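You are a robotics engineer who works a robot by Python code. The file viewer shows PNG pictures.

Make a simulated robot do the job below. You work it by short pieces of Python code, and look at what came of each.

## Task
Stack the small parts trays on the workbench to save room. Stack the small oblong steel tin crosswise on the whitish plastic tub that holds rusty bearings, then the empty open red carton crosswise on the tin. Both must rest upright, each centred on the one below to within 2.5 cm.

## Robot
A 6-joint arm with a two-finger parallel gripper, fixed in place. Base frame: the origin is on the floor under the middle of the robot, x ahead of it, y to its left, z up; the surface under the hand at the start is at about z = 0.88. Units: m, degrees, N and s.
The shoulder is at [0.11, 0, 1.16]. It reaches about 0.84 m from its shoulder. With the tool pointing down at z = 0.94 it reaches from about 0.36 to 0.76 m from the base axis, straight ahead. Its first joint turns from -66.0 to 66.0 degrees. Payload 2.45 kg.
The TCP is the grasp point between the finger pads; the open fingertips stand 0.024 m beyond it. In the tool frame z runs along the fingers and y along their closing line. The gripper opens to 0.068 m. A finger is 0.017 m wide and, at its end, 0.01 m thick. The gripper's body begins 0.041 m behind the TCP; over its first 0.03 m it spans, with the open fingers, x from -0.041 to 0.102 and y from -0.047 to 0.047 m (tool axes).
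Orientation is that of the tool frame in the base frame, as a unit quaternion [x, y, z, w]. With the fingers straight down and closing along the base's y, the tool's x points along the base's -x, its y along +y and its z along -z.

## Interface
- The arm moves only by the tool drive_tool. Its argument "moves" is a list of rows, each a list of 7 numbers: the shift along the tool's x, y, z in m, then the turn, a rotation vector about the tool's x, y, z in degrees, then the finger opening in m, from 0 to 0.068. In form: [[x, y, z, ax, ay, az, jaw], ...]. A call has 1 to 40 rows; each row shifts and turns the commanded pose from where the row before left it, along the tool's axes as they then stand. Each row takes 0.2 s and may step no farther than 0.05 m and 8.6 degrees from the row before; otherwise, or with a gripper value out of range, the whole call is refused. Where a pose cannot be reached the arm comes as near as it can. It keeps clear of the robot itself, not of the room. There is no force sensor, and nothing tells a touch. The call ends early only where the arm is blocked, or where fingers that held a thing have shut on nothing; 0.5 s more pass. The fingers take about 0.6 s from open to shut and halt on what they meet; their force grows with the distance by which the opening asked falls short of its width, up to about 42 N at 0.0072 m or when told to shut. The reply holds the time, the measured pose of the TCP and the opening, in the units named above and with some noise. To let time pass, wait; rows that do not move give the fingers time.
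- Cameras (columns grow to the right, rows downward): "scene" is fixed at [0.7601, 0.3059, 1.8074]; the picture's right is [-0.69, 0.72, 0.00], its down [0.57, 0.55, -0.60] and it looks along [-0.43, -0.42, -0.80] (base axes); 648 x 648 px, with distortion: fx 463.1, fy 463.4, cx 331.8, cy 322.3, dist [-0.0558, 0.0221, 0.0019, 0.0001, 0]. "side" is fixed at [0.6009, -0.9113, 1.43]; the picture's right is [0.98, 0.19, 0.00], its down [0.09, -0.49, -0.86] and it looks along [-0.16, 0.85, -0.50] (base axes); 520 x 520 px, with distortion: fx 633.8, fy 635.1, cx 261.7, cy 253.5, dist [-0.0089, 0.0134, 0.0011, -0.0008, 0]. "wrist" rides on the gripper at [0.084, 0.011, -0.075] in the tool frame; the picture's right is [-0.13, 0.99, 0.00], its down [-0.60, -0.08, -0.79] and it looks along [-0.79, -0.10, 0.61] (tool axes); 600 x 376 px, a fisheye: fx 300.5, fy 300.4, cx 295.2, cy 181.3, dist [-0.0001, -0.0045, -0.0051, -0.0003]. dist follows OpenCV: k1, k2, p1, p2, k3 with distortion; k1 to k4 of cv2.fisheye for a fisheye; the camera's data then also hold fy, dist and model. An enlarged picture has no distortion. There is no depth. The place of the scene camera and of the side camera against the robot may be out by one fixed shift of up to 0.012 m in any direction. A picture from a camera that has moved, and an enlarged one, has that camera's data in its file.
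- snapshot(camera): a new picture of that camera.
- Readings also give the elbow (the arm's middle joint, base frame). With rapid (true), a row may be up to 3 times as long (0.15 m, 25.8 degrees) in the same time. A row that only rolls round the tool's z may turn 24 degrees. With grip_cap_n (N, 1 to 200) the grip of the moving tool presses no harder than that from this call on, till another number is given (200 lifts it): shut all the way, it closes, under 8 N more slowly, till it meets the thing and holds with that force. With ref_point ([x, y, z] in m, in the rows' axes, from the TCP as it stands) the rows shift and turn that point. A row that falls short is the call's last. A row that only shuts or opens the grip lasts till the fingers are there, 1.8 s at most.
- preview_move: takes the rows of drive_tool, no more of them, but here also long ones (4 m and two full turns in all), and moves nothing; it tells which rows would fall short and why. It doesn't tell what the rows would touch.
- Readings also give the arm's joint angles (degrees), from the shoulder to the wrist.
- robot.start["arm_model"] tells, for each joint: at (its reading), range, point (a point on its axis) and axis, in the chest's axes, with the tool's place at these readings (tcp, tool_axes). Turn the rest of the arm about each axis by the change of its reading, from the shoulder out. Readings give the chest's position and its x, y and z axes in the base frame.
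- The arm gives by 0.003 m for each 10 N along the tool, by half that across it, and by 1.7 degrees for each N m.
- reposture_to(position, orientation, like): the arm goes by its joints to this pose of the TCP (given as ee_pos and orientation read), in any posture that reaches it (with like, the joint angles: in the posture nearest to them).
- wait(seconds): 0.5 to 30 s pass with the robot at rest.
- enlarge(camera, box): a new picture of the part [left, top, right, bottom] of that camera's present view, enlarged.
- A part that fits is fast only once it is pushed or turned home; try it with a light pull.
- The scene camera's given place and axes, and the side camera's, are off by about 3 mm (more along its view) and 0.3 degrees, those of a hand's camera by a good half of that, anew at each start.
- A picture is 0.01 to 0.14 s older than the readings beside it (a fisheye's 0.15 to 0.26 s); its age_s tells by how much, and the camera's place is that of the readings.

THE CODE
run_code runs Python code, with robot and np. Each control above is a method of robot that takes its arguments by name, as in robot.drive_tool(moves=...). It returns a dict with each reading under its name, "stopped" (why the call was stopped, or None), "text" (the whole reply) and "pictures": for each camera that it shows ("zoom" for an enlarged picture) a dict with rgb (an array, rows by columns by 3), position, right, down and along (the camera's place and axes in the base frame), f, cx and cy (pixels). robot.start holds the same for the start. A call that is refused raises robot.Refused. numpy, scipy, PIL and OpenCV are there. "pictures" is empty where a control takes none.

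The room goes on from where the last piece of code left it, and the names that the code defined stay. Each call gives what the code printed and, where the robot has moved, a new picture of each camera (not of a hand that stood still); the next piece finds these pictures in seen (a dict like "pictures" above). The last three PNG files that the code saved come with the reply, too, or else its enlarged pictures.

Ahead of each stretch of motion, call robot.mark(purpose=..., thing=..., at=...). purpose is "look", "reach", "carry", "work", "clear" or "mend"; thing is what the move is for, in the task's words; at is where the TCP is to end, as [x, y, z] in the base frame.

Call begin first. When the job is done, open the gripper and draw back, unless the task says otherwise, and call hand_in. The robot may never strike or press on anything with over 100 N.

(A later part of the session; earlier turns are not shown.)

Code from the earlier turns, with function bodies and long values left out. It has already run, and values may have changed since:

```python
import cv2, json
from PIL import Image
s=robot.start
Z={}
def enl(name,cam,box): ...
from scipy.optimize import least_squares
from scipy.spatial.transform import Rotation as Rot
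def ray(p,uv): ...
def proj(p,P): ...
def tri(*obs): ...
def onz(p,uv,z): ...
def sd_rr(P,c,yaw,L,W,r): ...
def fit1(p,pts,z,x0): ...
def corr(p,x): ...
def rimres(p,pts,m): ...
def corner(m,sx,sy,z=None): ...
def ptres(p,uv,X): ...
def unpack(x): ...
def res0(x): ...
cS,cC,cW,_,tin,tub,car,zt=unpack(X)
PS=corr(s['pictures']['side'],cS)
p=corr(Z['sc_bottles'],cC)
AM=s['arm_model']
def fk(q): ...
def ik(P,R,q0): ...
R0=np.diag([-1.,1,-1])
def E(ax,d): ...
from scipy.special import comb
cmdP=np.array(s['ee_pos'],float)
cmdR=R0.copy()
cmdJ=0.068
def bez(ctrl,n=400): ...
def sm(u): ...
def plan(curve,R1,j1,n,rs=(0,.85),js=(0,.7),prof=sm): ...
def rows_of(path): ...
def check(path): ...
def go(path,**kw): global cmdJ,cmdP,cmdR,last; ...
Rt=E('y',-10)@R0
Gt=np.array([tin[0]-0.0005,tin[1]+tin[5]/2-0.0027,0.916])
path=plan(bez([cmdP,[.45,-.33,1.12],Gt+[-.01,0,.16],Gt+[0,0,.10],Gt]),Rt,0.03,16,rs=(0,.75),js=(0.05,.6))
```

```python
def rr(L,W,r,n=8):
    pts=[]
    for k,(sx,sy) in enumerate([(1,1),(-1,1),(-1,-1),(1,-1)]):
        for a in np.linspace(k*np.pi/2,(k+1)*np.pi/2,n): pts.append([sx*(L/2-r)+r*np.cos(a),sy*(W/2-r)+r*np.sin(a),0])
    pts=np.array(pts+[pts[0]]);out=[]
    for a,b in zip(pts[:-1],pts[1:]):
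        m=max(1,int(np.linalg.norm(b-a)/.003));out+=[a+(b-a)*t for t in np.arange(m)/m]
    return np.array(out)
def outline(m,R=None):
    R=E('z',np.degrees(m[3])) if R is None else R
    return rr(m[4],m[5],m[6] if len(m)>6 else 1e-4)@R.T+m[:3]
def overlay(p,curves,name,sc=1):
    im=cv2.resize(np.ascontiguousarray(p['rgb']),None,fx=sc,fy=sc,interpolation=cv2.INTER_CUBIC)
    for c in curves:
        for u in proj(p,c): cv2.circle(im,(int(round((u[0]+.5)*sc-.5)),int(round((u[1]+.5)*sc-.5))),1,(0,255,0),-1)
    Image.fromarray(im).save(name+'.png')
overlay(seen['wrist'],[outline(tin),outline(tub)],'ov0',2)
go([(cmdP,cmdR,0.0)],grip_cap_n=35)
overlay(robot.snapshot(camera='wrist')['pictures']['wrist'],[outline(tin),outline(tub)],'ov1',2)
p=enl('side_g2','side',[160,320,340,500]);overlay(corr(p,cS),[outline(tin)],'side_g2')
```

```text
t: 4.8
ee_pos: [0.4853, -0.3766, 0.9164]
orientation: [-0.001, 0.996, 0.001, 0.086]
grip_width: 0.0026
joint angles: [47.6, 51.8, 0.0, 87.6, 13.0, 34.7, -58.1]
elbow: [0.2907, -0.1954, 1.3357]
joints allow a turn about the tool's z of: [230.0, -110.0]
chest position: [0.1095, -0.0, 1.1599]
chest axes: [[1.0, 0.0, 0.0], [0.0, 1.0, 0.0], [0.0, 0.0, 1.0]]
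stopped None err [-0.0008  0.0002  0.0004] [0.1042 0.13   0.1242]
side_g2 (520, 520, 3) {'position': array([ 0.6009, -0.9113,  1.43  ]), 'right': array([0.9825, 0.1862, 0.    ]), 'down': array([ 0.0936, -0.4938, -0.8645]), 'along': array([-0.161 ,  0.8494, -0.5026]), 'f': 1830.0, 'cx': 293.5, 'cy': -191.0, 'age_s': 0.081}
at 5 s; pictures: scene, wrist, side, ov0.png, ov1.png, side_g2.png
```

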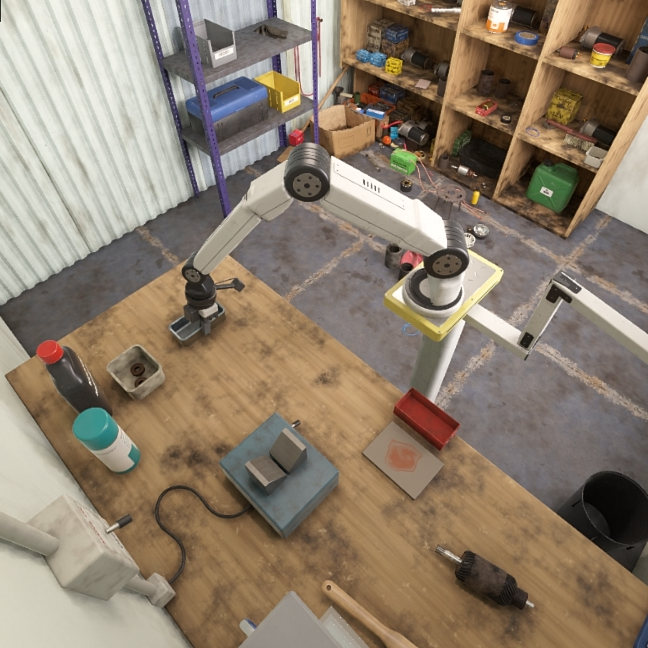

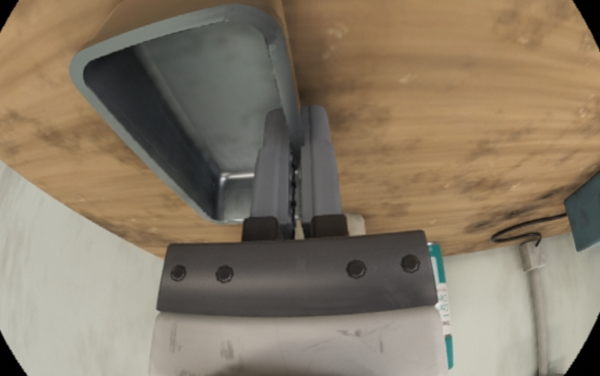

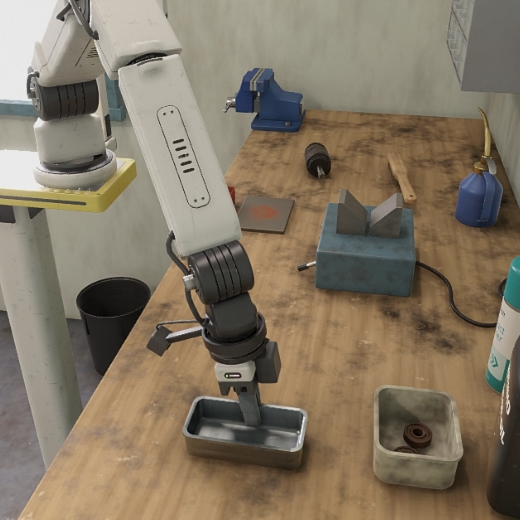

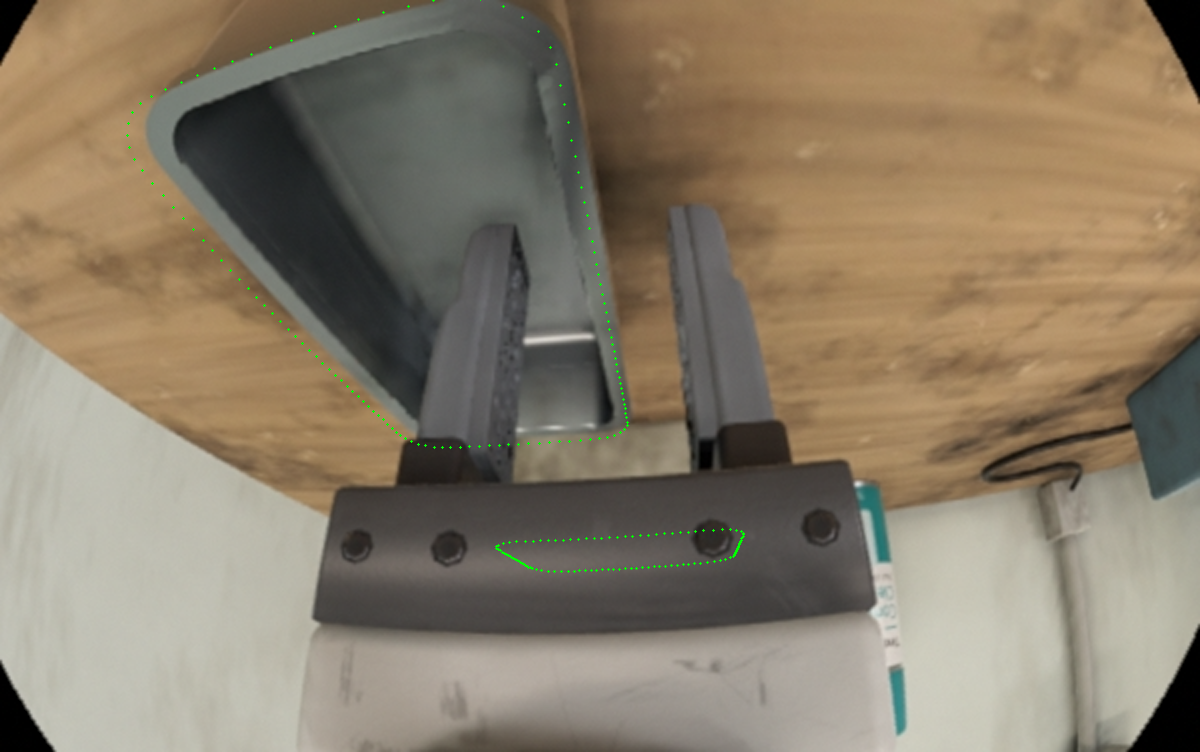

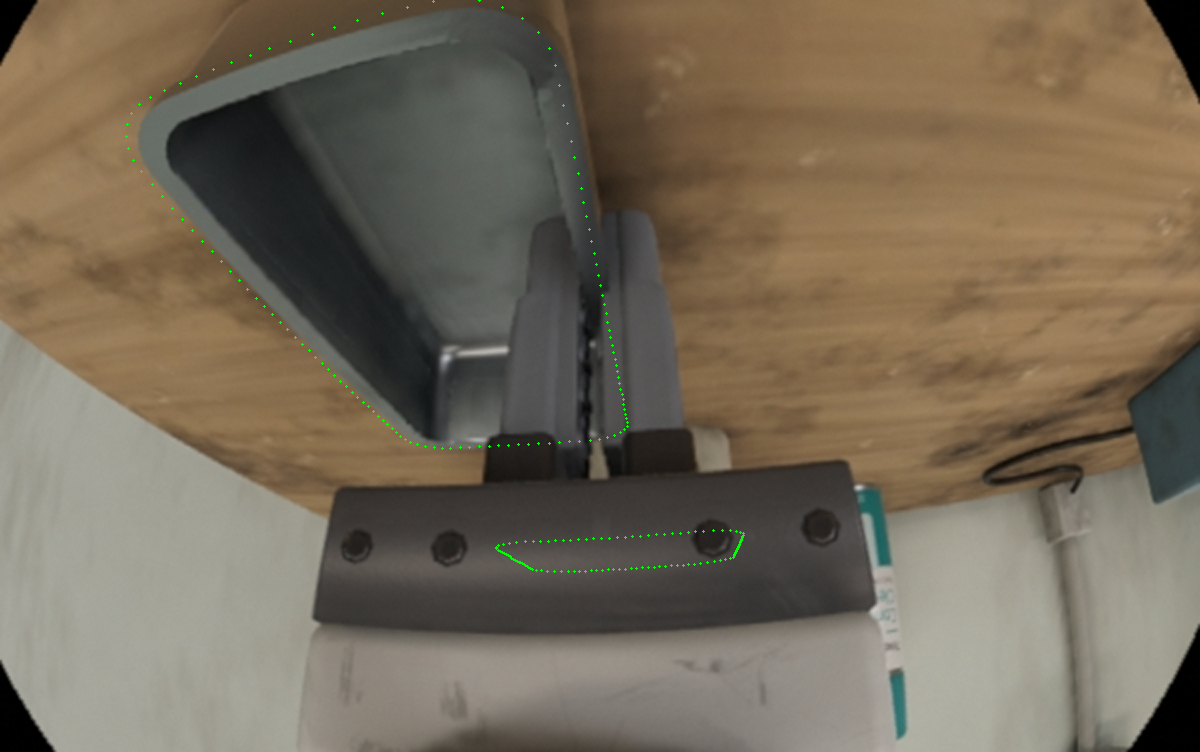

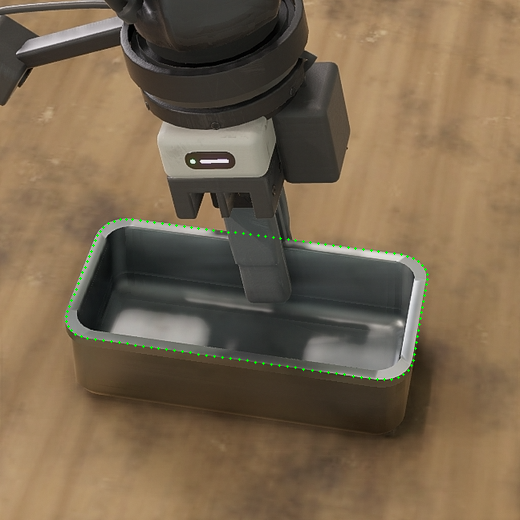

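```python
dyaw=np.degrees(tub[3]-tin[3])
off=E('z',dyaw)@(Gt-tin[:3])
Pt=np.array([tub[0]-0.001,tub[1],tin[2]+0.050])+off
Rp=E('z',dyaw)@Rt
Ph=Pt+[0,0,.014]
path=plan(bez([cmdP,cmdP+[0,0,.10],(cmdP+Ph)/2+[-.02,0,.085],Ph+[-.005,0,.05],Ph]),Rp,0.0,13,rs=(.2,.8))
for p_,r_,j_ in path: print(p_,p_-Gt)
check(path)
robot.mark(purpose="carry",thing="small oblong steel tin",at=Pt.tolist())
go(path)
tin1=tin.copy();tin1[:3]=Ph-off;tin1[3]=tub[3]
p=enl('side_h','side',[330,310,520,500]);overlay(corr(p,cS),[outline(tin1),outline(tub)],'side_h')
p=enl('sc_h','scene',[78,305,188,415]);overlay(corr(p,cC),[outline(tin1),outline(tub)],'sc_h')
overlay(robot.snapshot(camera='wrist')['pictures']['wrist'],[outline(tin1),outline(tub)],'ov1',2)
```

```text
[ 0.4861 -0.3768  0.9204] [0.0001 0.     0.0044]
[ 0.4869 -0.3766  0.9328] [0.0008 0.0001 0.0168]
[ 0.4902 -0.3761  0.9513] [0.0042 0.0006 0.0353]
[ 0.4991 -0.3748  0.9734] [0.0131 0.0019 0.0574]
[ 0.5165 -0.3724  0.9944] [0.0304 0.0043 0.0784]
[ 0.5416 -0.3691  1.0096] [0.0555 0.0077 0.0936]
[ 0.5706 -0.3654  1.0176] [0.0845 0.0114 0.1016]
[ 0.5999 -0.3618  1.0194] [0.1138 0.0149 0.1034]
[ 0.6269 -0.3587  1.0158] [0.1409 0.018  0.0998]
[ 0.6491 -0.3563  1.0074] [0.163  0.0204 0.0914]
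[ 0.6634 -0.3549  0.9954] [0.1773 0.0219 0.0794]
[ 0.6687 -0.3544  0.9844] [0.1826 0.0223 0.0684]
[ 0.6695 -0.3544  0.98  ] [0.1834 0.0224 0.064 ]
n 13 max step 0.030305870617376905 max turn 0.34679659249608796
every row is in reach
t: 7.8
ee_pos: [0.669, -0.3545, 0.9805]
orientation: [-0.017, 0.996, 0.003, 0.085]
grip_width: 0.0025
joint angles: [34.0, 68.7, 0.0, 41.8, 6.6, 61.7, -38.6]
elbow: [0.3641, -0.1707, 1.2458]
joints allow a turn about the tool's z of: [210.0, -130.0]
chest position: [0.1095, -0.0, 1.1599]
chest axes: [[1.0, 0.0, 0.0], [0.0, 1.0, 0.0], [0.0, 0.0, 1.0]]
stopped None err [-0.0005 -0.0001  0.0005] [0.1689 0.2469 0.1643]
side_h (520, 520, 3) {'position': array([ 0.6009, -0.9113,  1.43  ]), 'right': array([0.9825, 0.1862, 0.    ]), 'down': array([ 0.0936, -0.4938, -0.8645]), 'along': array([-0.161 ,  0.8494, -0.5026]), 'f': 1730.6, 'cx': -186.6, 'cy': -153.0, 'age_s': 0.095}
sc_h (648, 648, 3) {'position': array([0.7601, 0.3059, 1.8074]), 'right': array([-0.6949,  0.7191,  0.    ]), 'down': array([ 0.5734,  0.5541, -0.6034]), 'along': array([-0.4339, -0.4193, -0.7974]), 'f': 2646.4, 'cx': 1474.3, 'cy': 106.6, 'age_s': 0.095}
at 8 s; pictures: scene, wrist, side, side_h.png, sc_h.png, ov1.png
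```

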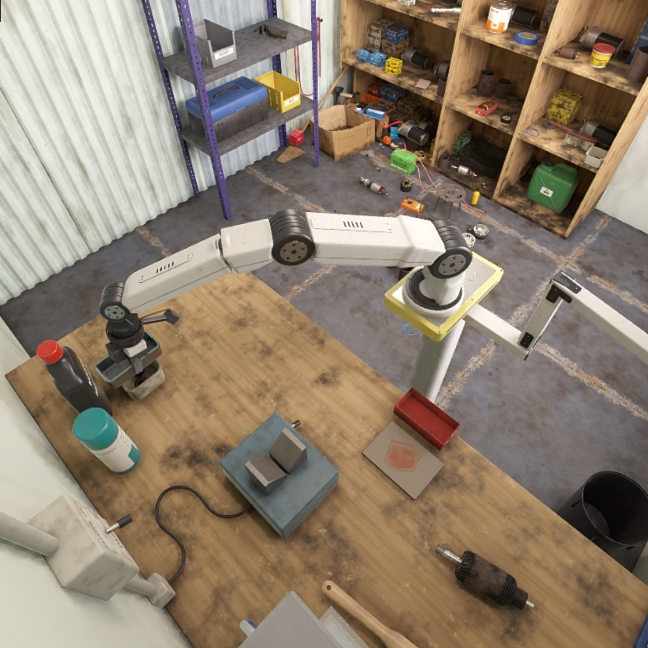

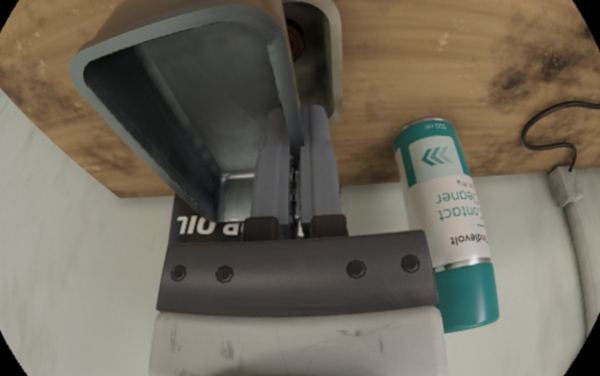

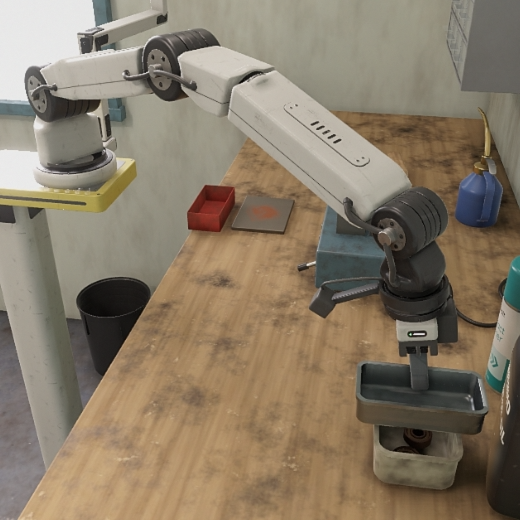

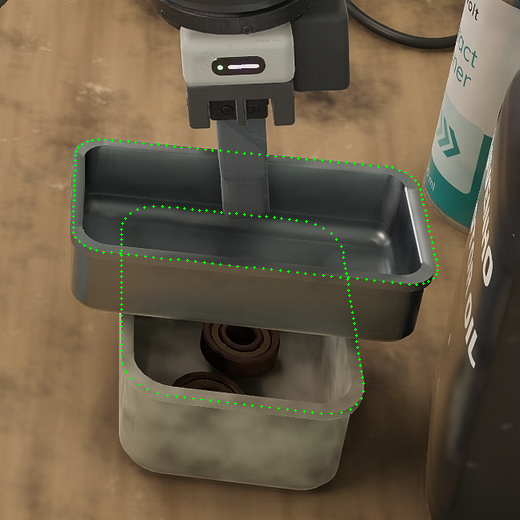

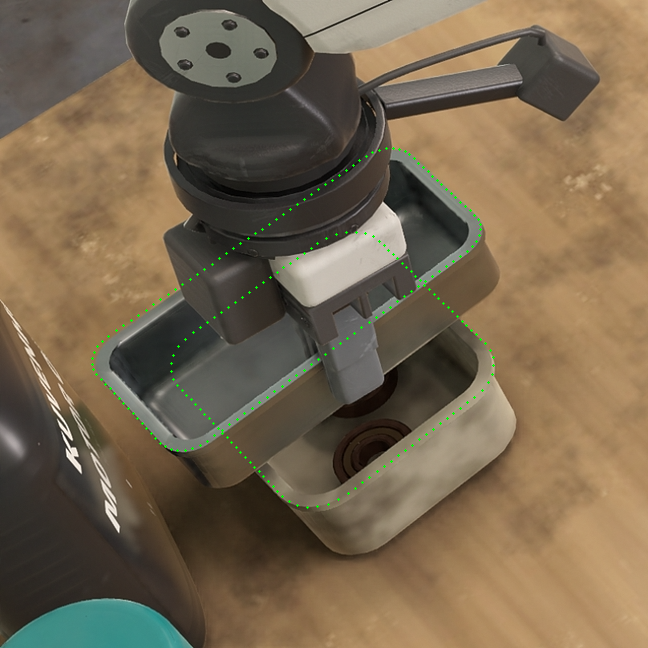

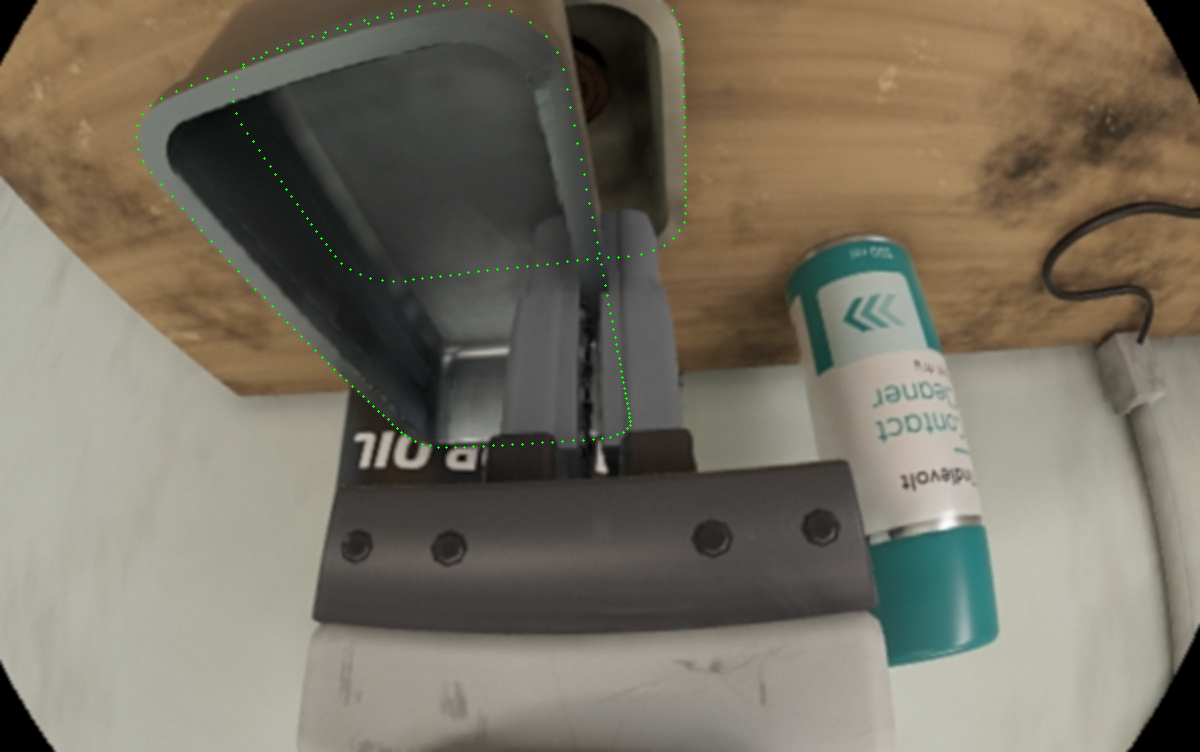

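```python
Pt2=Pt-[0,0,.0006]
robot.mark(purpose="carry",thing="small oblong steel tin",at=Pt2.tolist())
go(plan(bez([cmdP,Pt2]),Rp,0.0,4))
tin1[:3]=Pt2-off
p=enl('side_h','side',[330,310,520,500]);overlay(corr(p,cS),[outline(tin1),outline(tub)],'side_h')
p=enl('sc_h','scene',[78,305,188,415])
```

```text
t: 8.7
ee_pos: [0.67, -0.3555, 0.9662]
orientation: [-0.016, 0.996, 0.002, 0.085]
grip_width: 0.0025
joint angles: [34.0, 70.1, 0.0, 41.5, 6.5, 60.5, -38.7]
elbow: [0.3665, -0.1721, 1.241]
joints allow a turn about the tool's z of: [210.0, -130.0]
chest position: [0.1095, -0.0, 1.1599]
chest axes: [[1.0, 0.0, 0.0], [0.0, 1.0, 0.0], [0.0, 0.0, 1.0]]
stopped None err [ 0.0005 -0.0011  0.0008] [0.0647 0.2453 0.0401]
side_h (520, 520, 3) {'position': array([ 0.6009, -0.9113,  1.43  ]), 'right': array([0.9825, 0.1862, 0.    ]), 'down': array([ 0.0936, -0.4938, -0.8645]), 'along': array([-0.161 ,  0.8494, -0.5026]), 'f': 1730.6, 'cx': -186.6, 'cy': -153.0, 'age_s': 0.113}
sc_h (648, 648, 3) {'position': array([0.7601, 0.3059, 1.8074]), 'right': array([-0.6949,  0.7191,  0.    ]), 'down': array([ 0.5734,  0.5541, -0.6034]), 'along': array([-0.4339, -0.4193, -0.7974]), 'f': 2646.4, 'cx': 1474.3, 'cy': 106.6, 'age_s': 0.113}
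at 9 s; pictures: scene, wrist, side, side_h.png, sc_h.png
```

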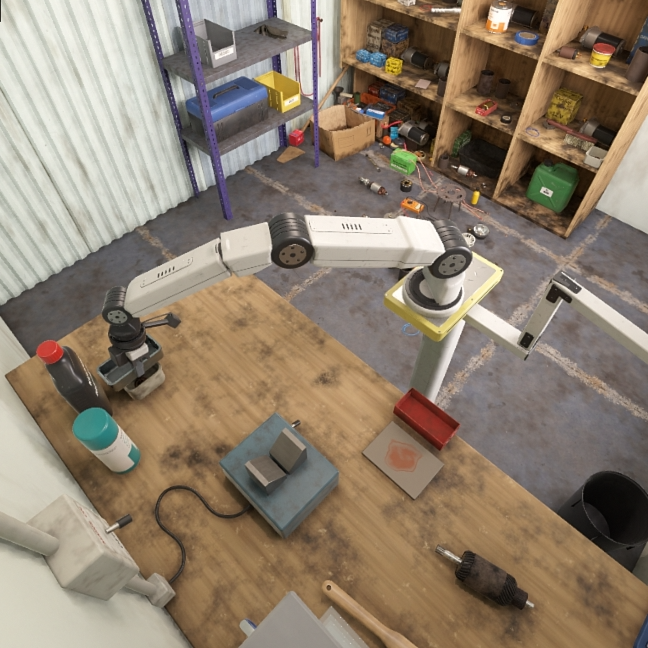

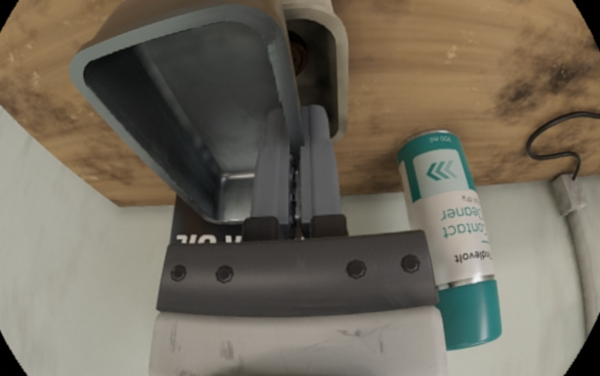

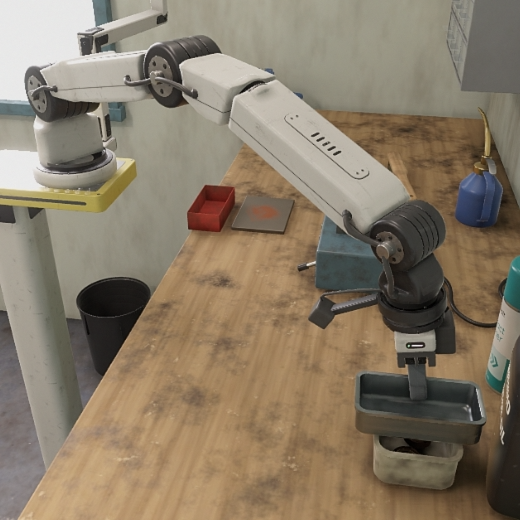

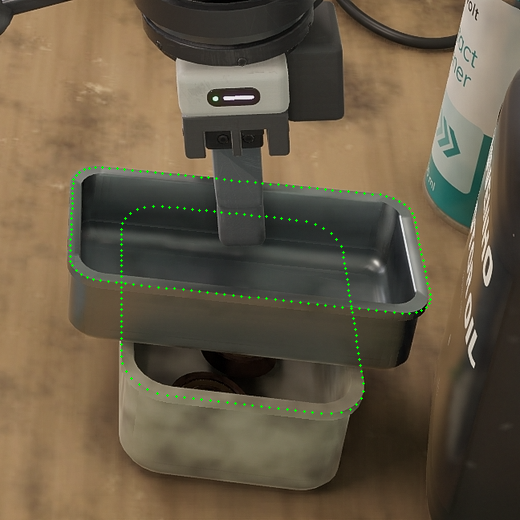

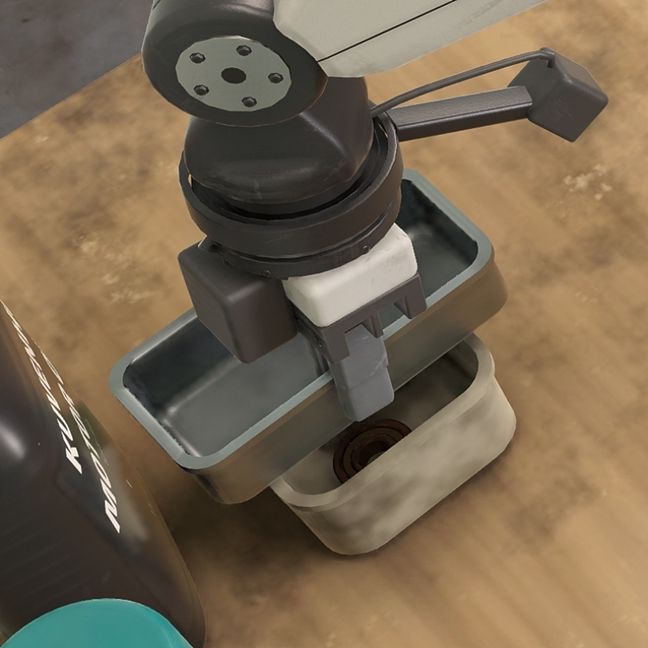

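```python
robot.mark(purpose="clear",thing="small oblong steel tin",at=cmdP.tolist())
go([(cmdP,cmdR,0.026)])
p=enl('side_h','side',[330,310,520,500]);overlay(corr(p,cS),[outline(tin1),outline(tub)],'side_h')
Rc=E('x',-20)@E('z',90)@R0
Gc=np.array([car[0],car[1]+0.005,0.915]);Hc=Gc+[0,0,.042]
path=plan(bez([cmdP,cmdP+[-.005,0,.09],cmdP+[-.02,0.005,.16],[.47,-.10,1.13],Hc+[.02,-.02,.17],Hc+[0,0,.08],Hc]),Rc,0.068,25,rs=(.09,.88),js=(.12,.7))
q=np.array(last['joint angles'])
for p_,r_,j_ in path:
    q,e=ik(p_,r_,q);print(p_,round(j_,3),np.round(q,1),round(e,4))
check(path)
```

```text
t: 9.3
ee_pos: [0.67, -0.3554, 0.9635]
orientation: [-0.016, 0.996, 0.002, 0.085]
grip_width: 0.0264
joint angles: [34.0, 70.3, 0.0, 41.5, 6.5, 60.4, -38.8]
elbow: [0.3638, -0.1716, 1.2397]
joints allow a turn about the tool's z of: [210.0, -130.0]
chest position: [0.1095, -0.0, 1.1599]
chest axes: [[1.0, 0.0, 0.0], [0.0, 1.0, 0.0], [0.0, 0.0, 1.0]]
stopped None err [ 0.0005 -0.001  -0.0019] [0.0647 0.2453 0.0401]
side_h (520, 520, 3) {'position': array([ 0.6009, -0.9113,  1.43  ]), 'right': array([0.9825, 0.1862, 0.    ]), 'down': array([ 0.0936, -0.4938, -0.8645]), 'along': array([-0.161 ,  0.8494, -0.5026]), 'f': 1730.6, 'cx': -186.6, 'cy': -153.0, 'age_s': 0.114}
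[ 0.6692 -0.3544  0.969 ] 0.026 [ 33.9  69.9   0.   41.5   6.7  60.6 -38.6] 0.0
[ 0.6685 -0.3543  0.9794] 0.026 [ 33.9  68.7   0.   42.1   6.6  61.3 -38.5] 0.0
[ 0.6666 -0.3533  0.9959] 0.026 [ 33.9  66.5   0.   43.3   6.6  62.2 -38.4] 0.0
[ 0.6619 -0.3491  1.0173] 0.026 [ 33.9  62.9   0.   46.5   6.5  62.6 -38.3] 0.0
[ 0.652  -0.3382  1.0402] 0.026 [ 33.4  57.5   0.   52.6   6.1  62.1 -39.3] 0.0
[ 0.6365 -0.3191  1.0602] 0.028 [ 32.4  51.1   0.   60.8   4.8  60.9 -42.4] 0.0
[ 0.6169 -0.2938  1.0759] 0.031 [ 30.9  44.2   0.   70.2   3.2  59.  -45.4] 0.0
[ 0.5948 -0.264   1.0876] 0.035 [ 28.9  37.4   0.   79.6   1.3  57.  -48.2] 0.0
[ 0.5708 -0.2311  1.0962] 0.039 [ 26.4  30.8   0.   88.8  -0.9  55.  -50.5] 0.0
[ 0.5456 -0.1959  1.1021] 0.043 [ 23.2  24.5   0.   97.5  -3.4  53.3 -52.1] 0.0
[ 0.5197 -0.1591  1.1058] 0.047 [ 19.3  18.5   0.  105.7  -6.1  52.  -53.1] 0.0
[ 0.4933 -0.1214  1.1073] 0.051 [ 14.5  13.    0.  113.2  -8.9  51.2 -53.1] 0.0
[ 0.4669 -0.0833  1.1067] 0.056 [  8.8   8.    0.  119.9 -11.6  51.  -52.2] 0.0
[ 0.4408 -0.0454  1.104 ] 0.06 [  2.    3.8   0.  125.8 -14.1  51.2 -50.4] 0.0
[ 0.4155 -0.0084  1.0991] 0.064 [ -5.7   0.7   0.  130.5 -16.1  51.8 -47.8] 0.0
[0.3912 0.0272 1.0918] 0.068 [-14.1  -1.    0.  134.2 -17.6  52.6 -44.5] 0.0
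[0.3685 0.0606 1.0818] 0.068 [-22.8  -1.    0.  136.6 -18.4  53.  -41.1] 0.0
[0.348  0.0909 1.0686] 0.068 [-31.1   0.7   0.  138.  -18.8  52.7 -37.8] 0.0
[0.3302 0.1168 1.0518] 0.068 [-38.3   4.    0.  138.5 -19.1  51.5 -35. ] 0.0
[0.3165 0.1367 1.0313] 0.068 [-43.6   8.3   0.  138.5 -19.2  48.9 -31.7] 0.0
[0.3077 0.1491 1.0087] 0.068 [-46.6  12.9   0.  138.4 -19.3  45.2 -27.7] 0.0
[0.3036 0.1548 0.9875] 0.068 [-48.   17.2   0.  138.2 -20.2  41.5 -24.8] 0.0
[0.3022 0.1565 0.971 ] 0.068 [-48.4  20.6   0.  138.  -21.3  38.6 -22.9] 0.0
[0.3019 0.1568 0.9606] 0.068 [-48.5  22.8   0.  137.8 -22.2  36.8 -21.6] 0.0
[0.3019 0.1569 0.957 ] 0.068 [-48.5  23.5   0.  137.7 -22.6  36.2 -21.2] 0.0
n 25 max step 0.04635202311856803 max turn 6.99522993733183
every row is in reach
at 9 s; pictures: scene, wrist, side, side_h.png
```

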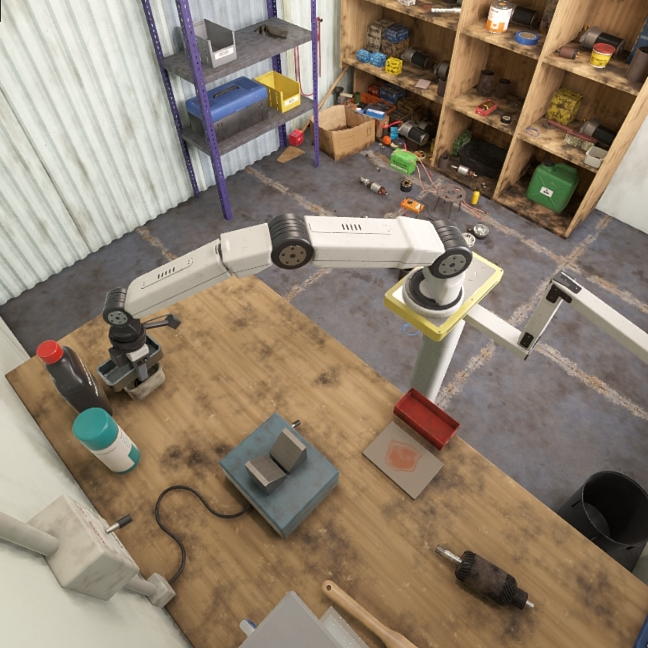

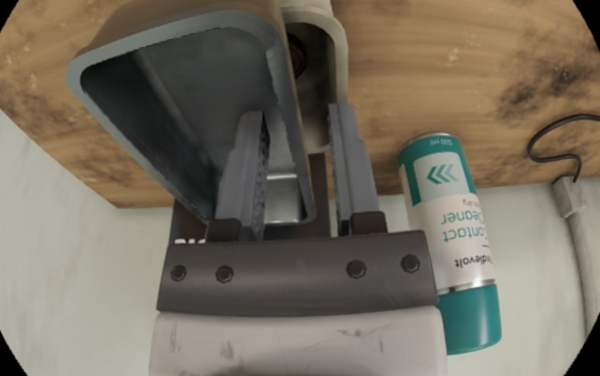

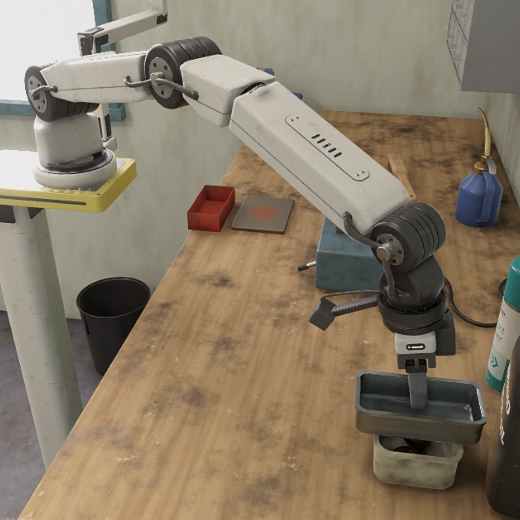

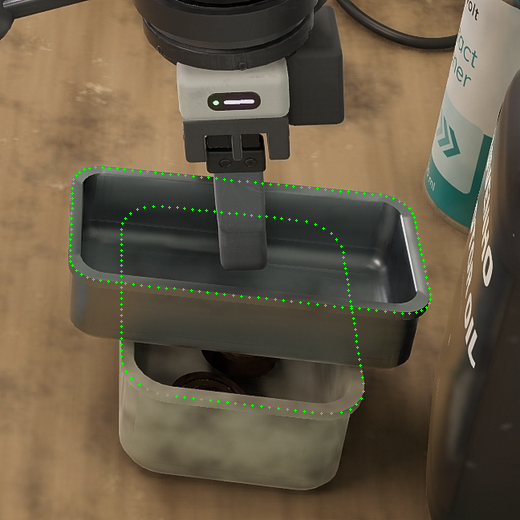

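```python
robot.mark(purpose="reach",thing="empty open red carton",at=Gc.tolist())
go(path)
pw=robot.snapshot(camera='wrist');print(pw['text']);pw=pw['pictures']['wrist']
overlay(pw,[outline(car)],'ov1',2)
p=enl('side_c1','side',[160,125,280,245])
p=enl('sc_c1','scene',[372,350,492,470])
```

```text
t: 14.8
ee_pos: [0.2999, 0.1567, 0.9581]
orientation: [-0.695, 0.698, -0.122, -0.123]
grip_width: 0.068
joint angles: [-48.9, 23.4, 0.0, 138.0, -22.4, 36.1, -20.8]
elbow: [0.2107, 0.1137, 1.4368]
joints allow a turn about the tool's z of: [190.0, -150.0]
chest position: [0.1095, -0.0, 1.1599]
chest axes: [[1.0, 0.0, 0.0], [0.0, 1.0, 0.0], [0.0, 0.0, 1.0]]
stopped None err [-0.002  -0.0002  0.0011] [ 0.0497  0.0376 -0.2534]
taken
side_c1 (520, 520, 3) {'position': array([ 0.6009, -0.9113,  1.43  ]), 'right': array([0.9825, 0.1862, 0.    ]), 'down': array([ 0.0936, -0.4938, -0.8645]), 'along': array([-0.161 ,  0.8494, -0.5026]), 'f': 2745.1, 'cx': 440.6, 'cy': 556.1, 'age_s': 0.105}
sc_c1 (648, 648, 3) {'position': array([0.7601, 0.3059, 1.8074]), 'right': array([-0.6949,  0.7191,  0.    ]), 'down': array([ 0.5734,  0.5541, -0.6034]), 'along': array([-0.4339, -0.4193, -0.7974]), 'f': 2468.3, 'cx': -214.5, 'cy': -146.9, 'age_s': 0.104}
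at 15 s; pictures: scene, wrist, side, ov1.png, side_c1.png, sc_c1.png
```

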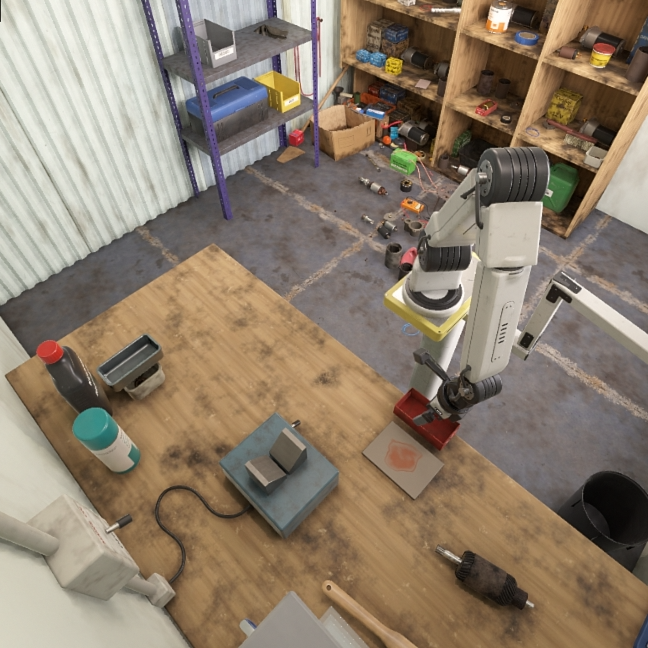

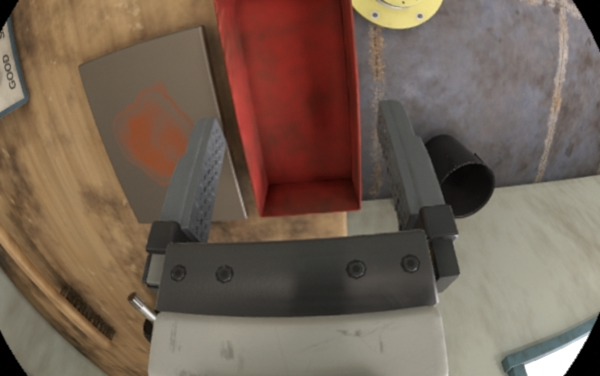

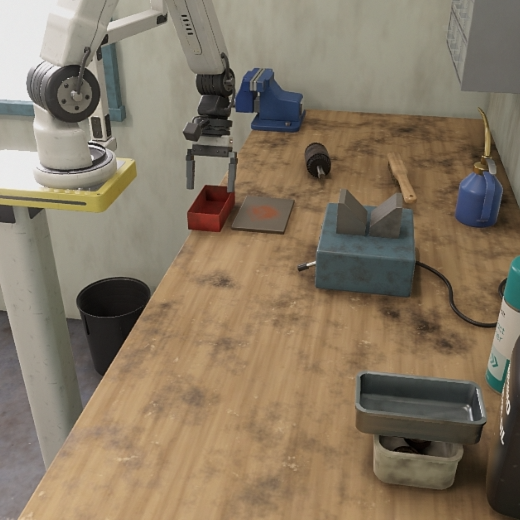

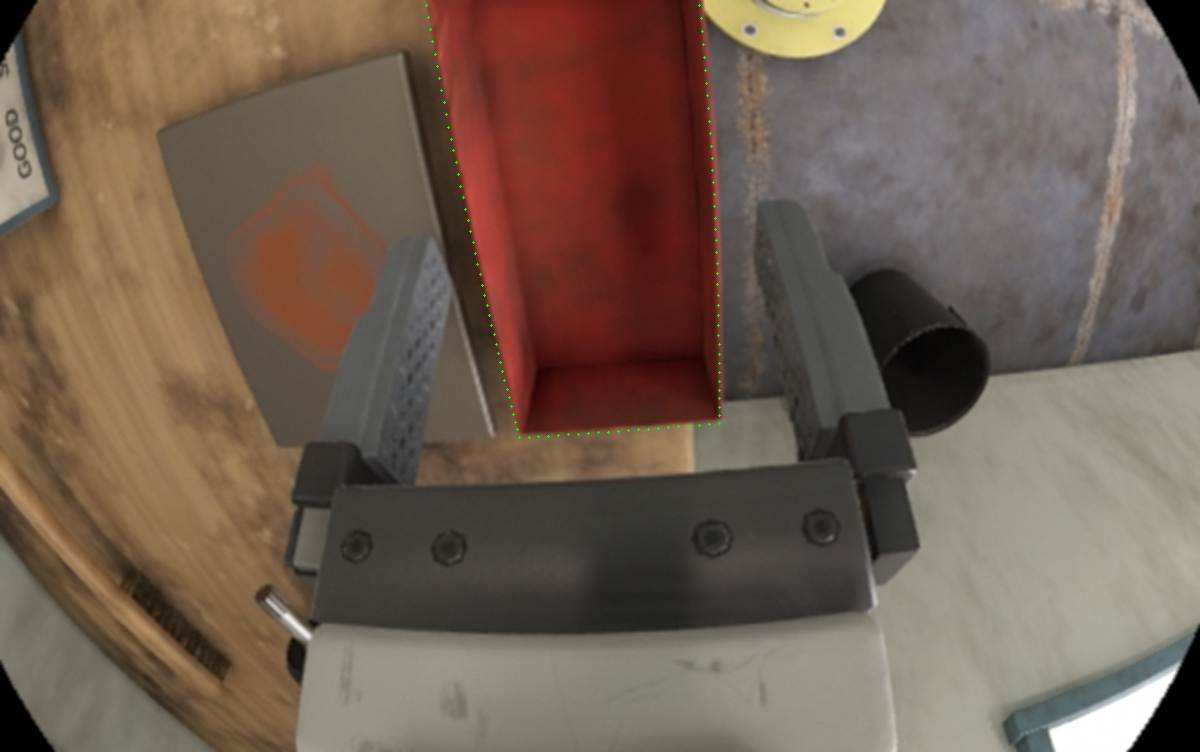

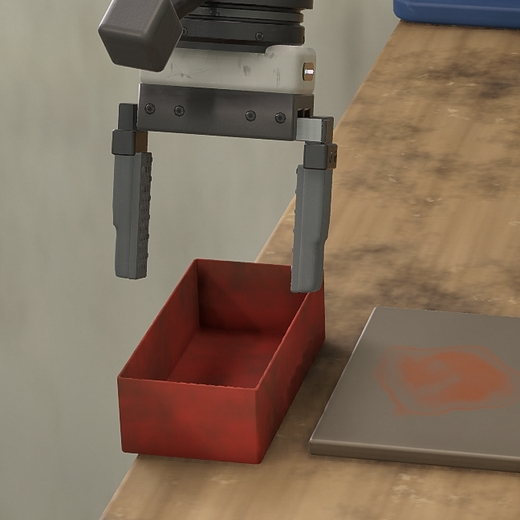

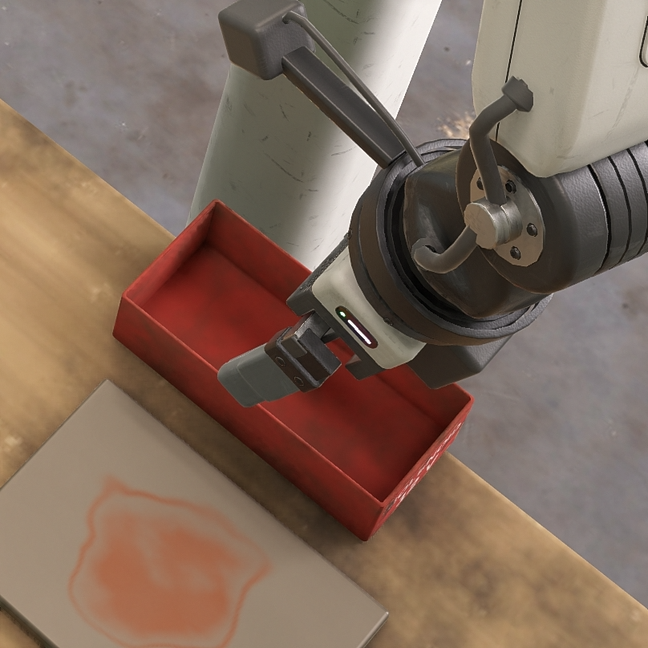

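```python
Rm=Rot.from_quat(last['orientation']).as_matrix();Pm=np.array(last['ee_pos'])
tips=[Pm+Rm@np.array([dx,dy,.024]) for dy in(-.044,-.034,.034,.044) for dx in(.0085,-.0085)]
p=corr(enl('side_c2','side',[176,165,248,237]),cS);overlay(p,[outline(car),np.array(tips)],'side_c2',2)
print(proj(p,tips)*2); print(proj(pw,tips)*2, pw['position'], Pm+Rm@np.array([.084,.011,-.075]))
p=enl('side_s','side',[345,350,505,510]);overlay(corr(p,cS),[outline(tin1),outline(tub)],'side_s')
p=enl('sc_s','scene',[88,320,178,410]);overlay(corr(p,cC),[outline(tin1),outline(tub)],'sc_s')
```

```text
side_c2 (520, 520, 3) {'position': array([ 0.6009, -0.9113,  1.43  ]), 'right': array([0.9825, 0.1862, 0.    ]), 'down': array([ 0.0936, -0.4938, -0.8645]), 'along': array([-0.161 ,  0.8494, -0.5026]), 'f': 4575.1, 'cx': 618.5, 'cy': 638.3, 'age_s': 0.105}
[[803.2039 393.8213]
 [832.24   384.3443]
 [728.1814 387.743 ]
 [758.2047 378.3621]
 [223.4874 346.853 ]
 [260.0783 338.113 ]
 [150.0608 340.904 ]
 [187.5966 332.2564]]
[[386.5858 239.0697]
 [412.2541 292.8091]
 [429.0305 232.6433]
 [451.9448 288.1152]
 [756.6588 200.1135]
 [751.8651 261.144 ]
 [803.9115 197.9061]
 [795.1978 258.4903]] [0.2895 0.1031 1.054 ] [0.2887 0.1034 1.0573]
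side_s (520, 520, 3) {'position': array([ 0.6009, -0.9113,  1.43  ]), 'right': array([0.9825, 0.1862, 0.    ]), 'down': array([ 0.0936, -0.4938, -0.8645]), 'along': array([-0.161 ,  0.8494, -0.5026]), 'f': 2053.8, 'cx': -270.0, 'cy': -311.0, 'age_s': 0.105}
sc_s (648, 648, 3) {'position': array([0.7601, 0.3059, 1.8074]), 'right': array([-0.6949,  0.7191,  0.    ]), 'down': array([ 0.5734,  0.5541, -0.6034]), 'along': array([-0.4339, -0.4193, -0.7974]), 'f': 3232.1, 'cx': 1727.9, 'cy': 23.4, 'age_s': 0.104}
at 15 s; pictures: side_c2.png, side_s.png, sc_s.png
```

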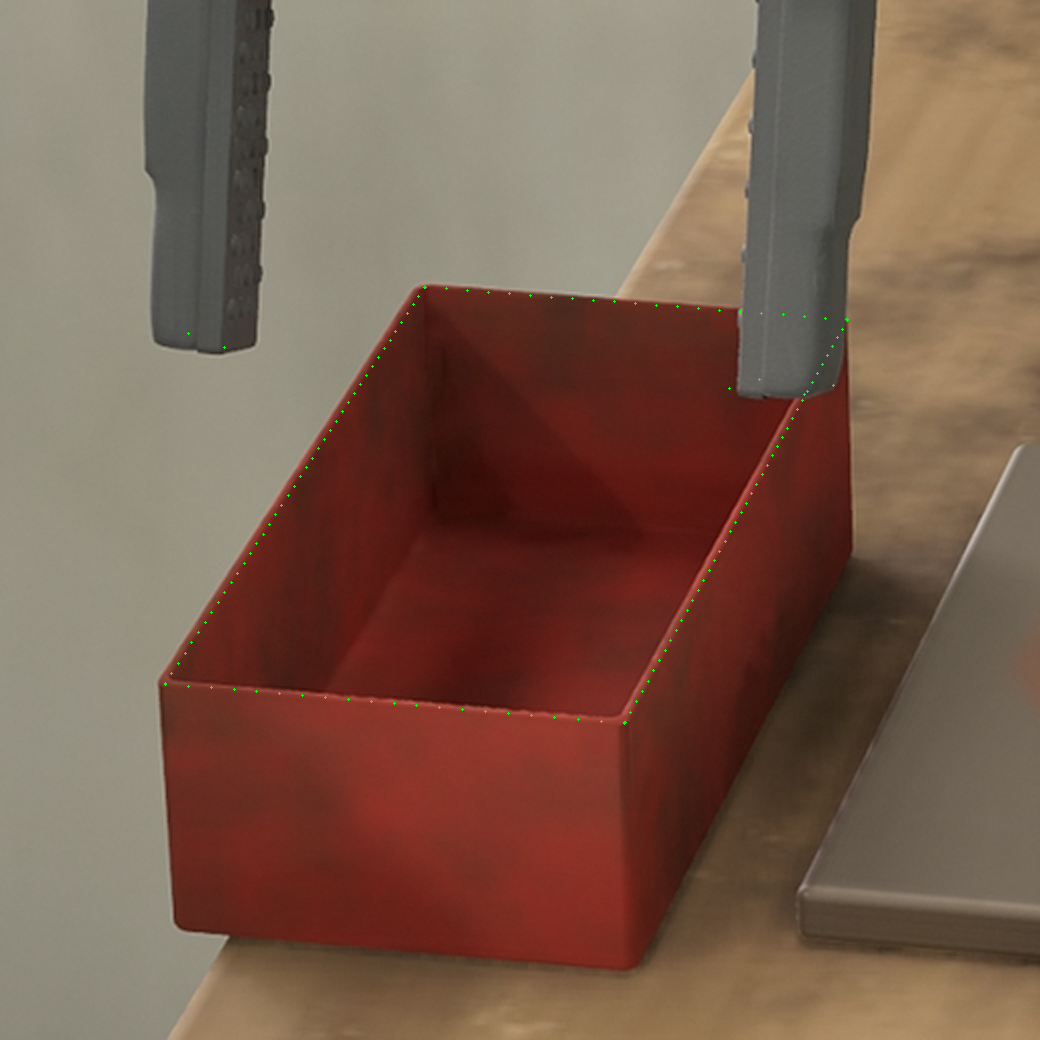

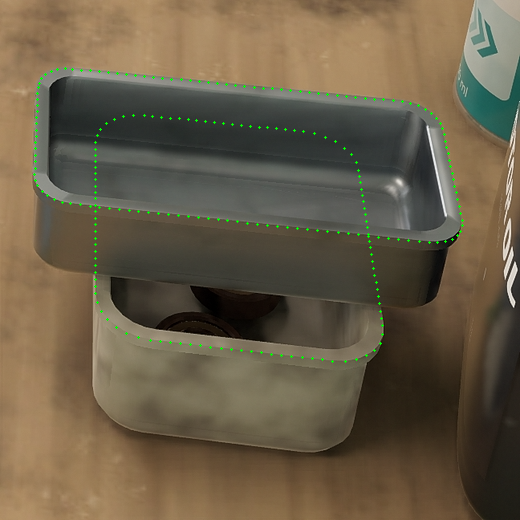

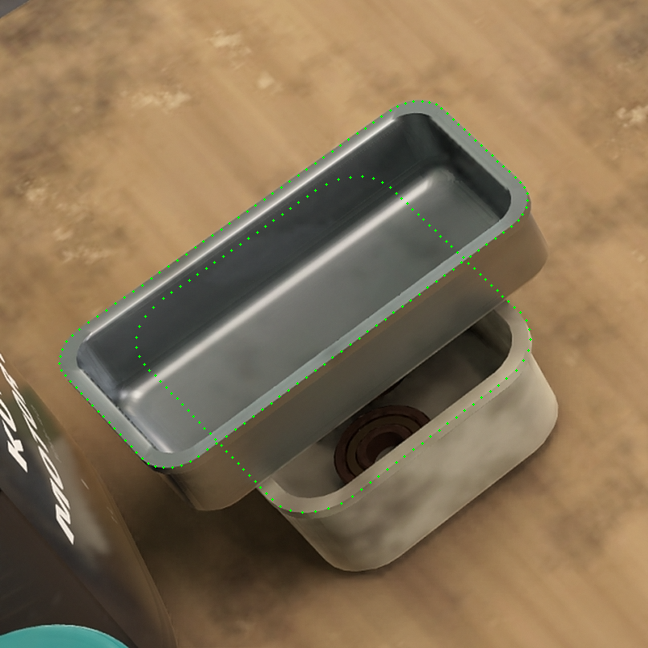

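```python
Gc2=Gc+[.001,0,-.001]
robot.mark(purpose="reach",thing="empty open red carton",at=Gc2.tolist())
path=plan(bez([cmdP,cmdP+[.001,0,-.008],Gc2]),Rc,0.068,6)
go(path)
p=corr(enl('side_c2','side',[166,155,256,245]),cS);overlay(p,[outline(car)],'side_c2')
if last['stopped'] is None and abs(last['ee_pos'][2]-Gc2[2])<.004:
    go([(cmdP,cmdR,0.0)],grip_cap_n=10)
    p=corr(enl('side_c3','side',[166,155,256,245]),cS);overlay(p,[outline(car)],'side_c3')
    p=corr(enl('sc_c1','scene',[372,350,492,470]),cC);overlay(p,[outline(car)],'sc_c1')
```

```text
t: 16.2
ee_pos: [0.3026, 0.1581, 0.914]
orientation: [-0.695, 0.698, -0.122, -0.123]
grip_width: 0.068
joint angles: [-48.6, 32.6, 0.0, 136.1, -27.3, 29.5, -15.3]
elbow: [0.2406, 0.1469, 1.4078]
joints allow a turn about the tool's z of: [180.0, -150.0]
chest position: [0.1095, -0.0, 1.1599]
chest axes: [[1.0, 0.0, 0.0], [0.0, 1.0, 0.0], [0.0, 0.0, 1.0]]
stopped None err [-0.0003  0.0012  0.    ] [ 0.0497  0.0376 -0.2534]
side_c2 (520, 520, 3) {'position': array([ 0.6009, -0.9113,  1.43  ]), 'right': array([0.9825, 0.1862, 0.    ]), 'down': array([ 0.0936, -0.4938, -0.8645]), 'along': array([-0.161 ,  0.8494, -0.5026]), 'f': 3661.7, 'cx': 552.9, 'cy': 568.5, 'age_s': 0.09}
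t: 17.0
ee_pos: [0.3026, 0.158, 0.914]
orientation: [-0.695, 0.698, -0.122, -0.123]
grip_width: 0.0611
joint angles: [-48.6, 32.6, 0.0, 136.1, -27.3, 29.4, -15.3]
elbow: [0.2406, 0.1469, 1.4078]
joints allow a turn about the tool's z of: [180.0, -150.0]
chest position: [0.1095, -0.0, 1.1599]
chest axes: [[1.0, 0.0, 0.0], [0.0, 1.0, 0.0], [0.0, 0.0, 1.0]]
stopped None err [-0.0003  0.0011  0.    ] [ 0.0497  0.0376 -0.2534]
side_c3 (520, 520, 3) {'position': array([ 0.6009, -0.9113,  1.43  ]), 'right': array([0.9825, 0.1862, 0.    ]), 'down': array([ 0.0936, -0.4938, -0.8645]), 'along': array([-0.161 ,  0.8494, -0.5026]), 'f': 3661.7, 'cx': 552.9, 'cy': 568.5, 'age_s': 0.091}
sc_c1 (648, 648, 3) {'position': array([0.7601, 0.3059, 1.8074]), 'right': array([-0.6949,  0.7191,  0.    ]), 'down': array([ 0.5734,  0.5541, -0.6034]), 'along': array([-0.4339, -0.4193, -0.7974]), 'f': 2468.3, 'cx': -214.5, 'cy': -146.9, 'age_s': 0.091}
at 17 s; pictures: scene, wrist, side, side_c2.png, side_c3.png, sc_c1.png
```

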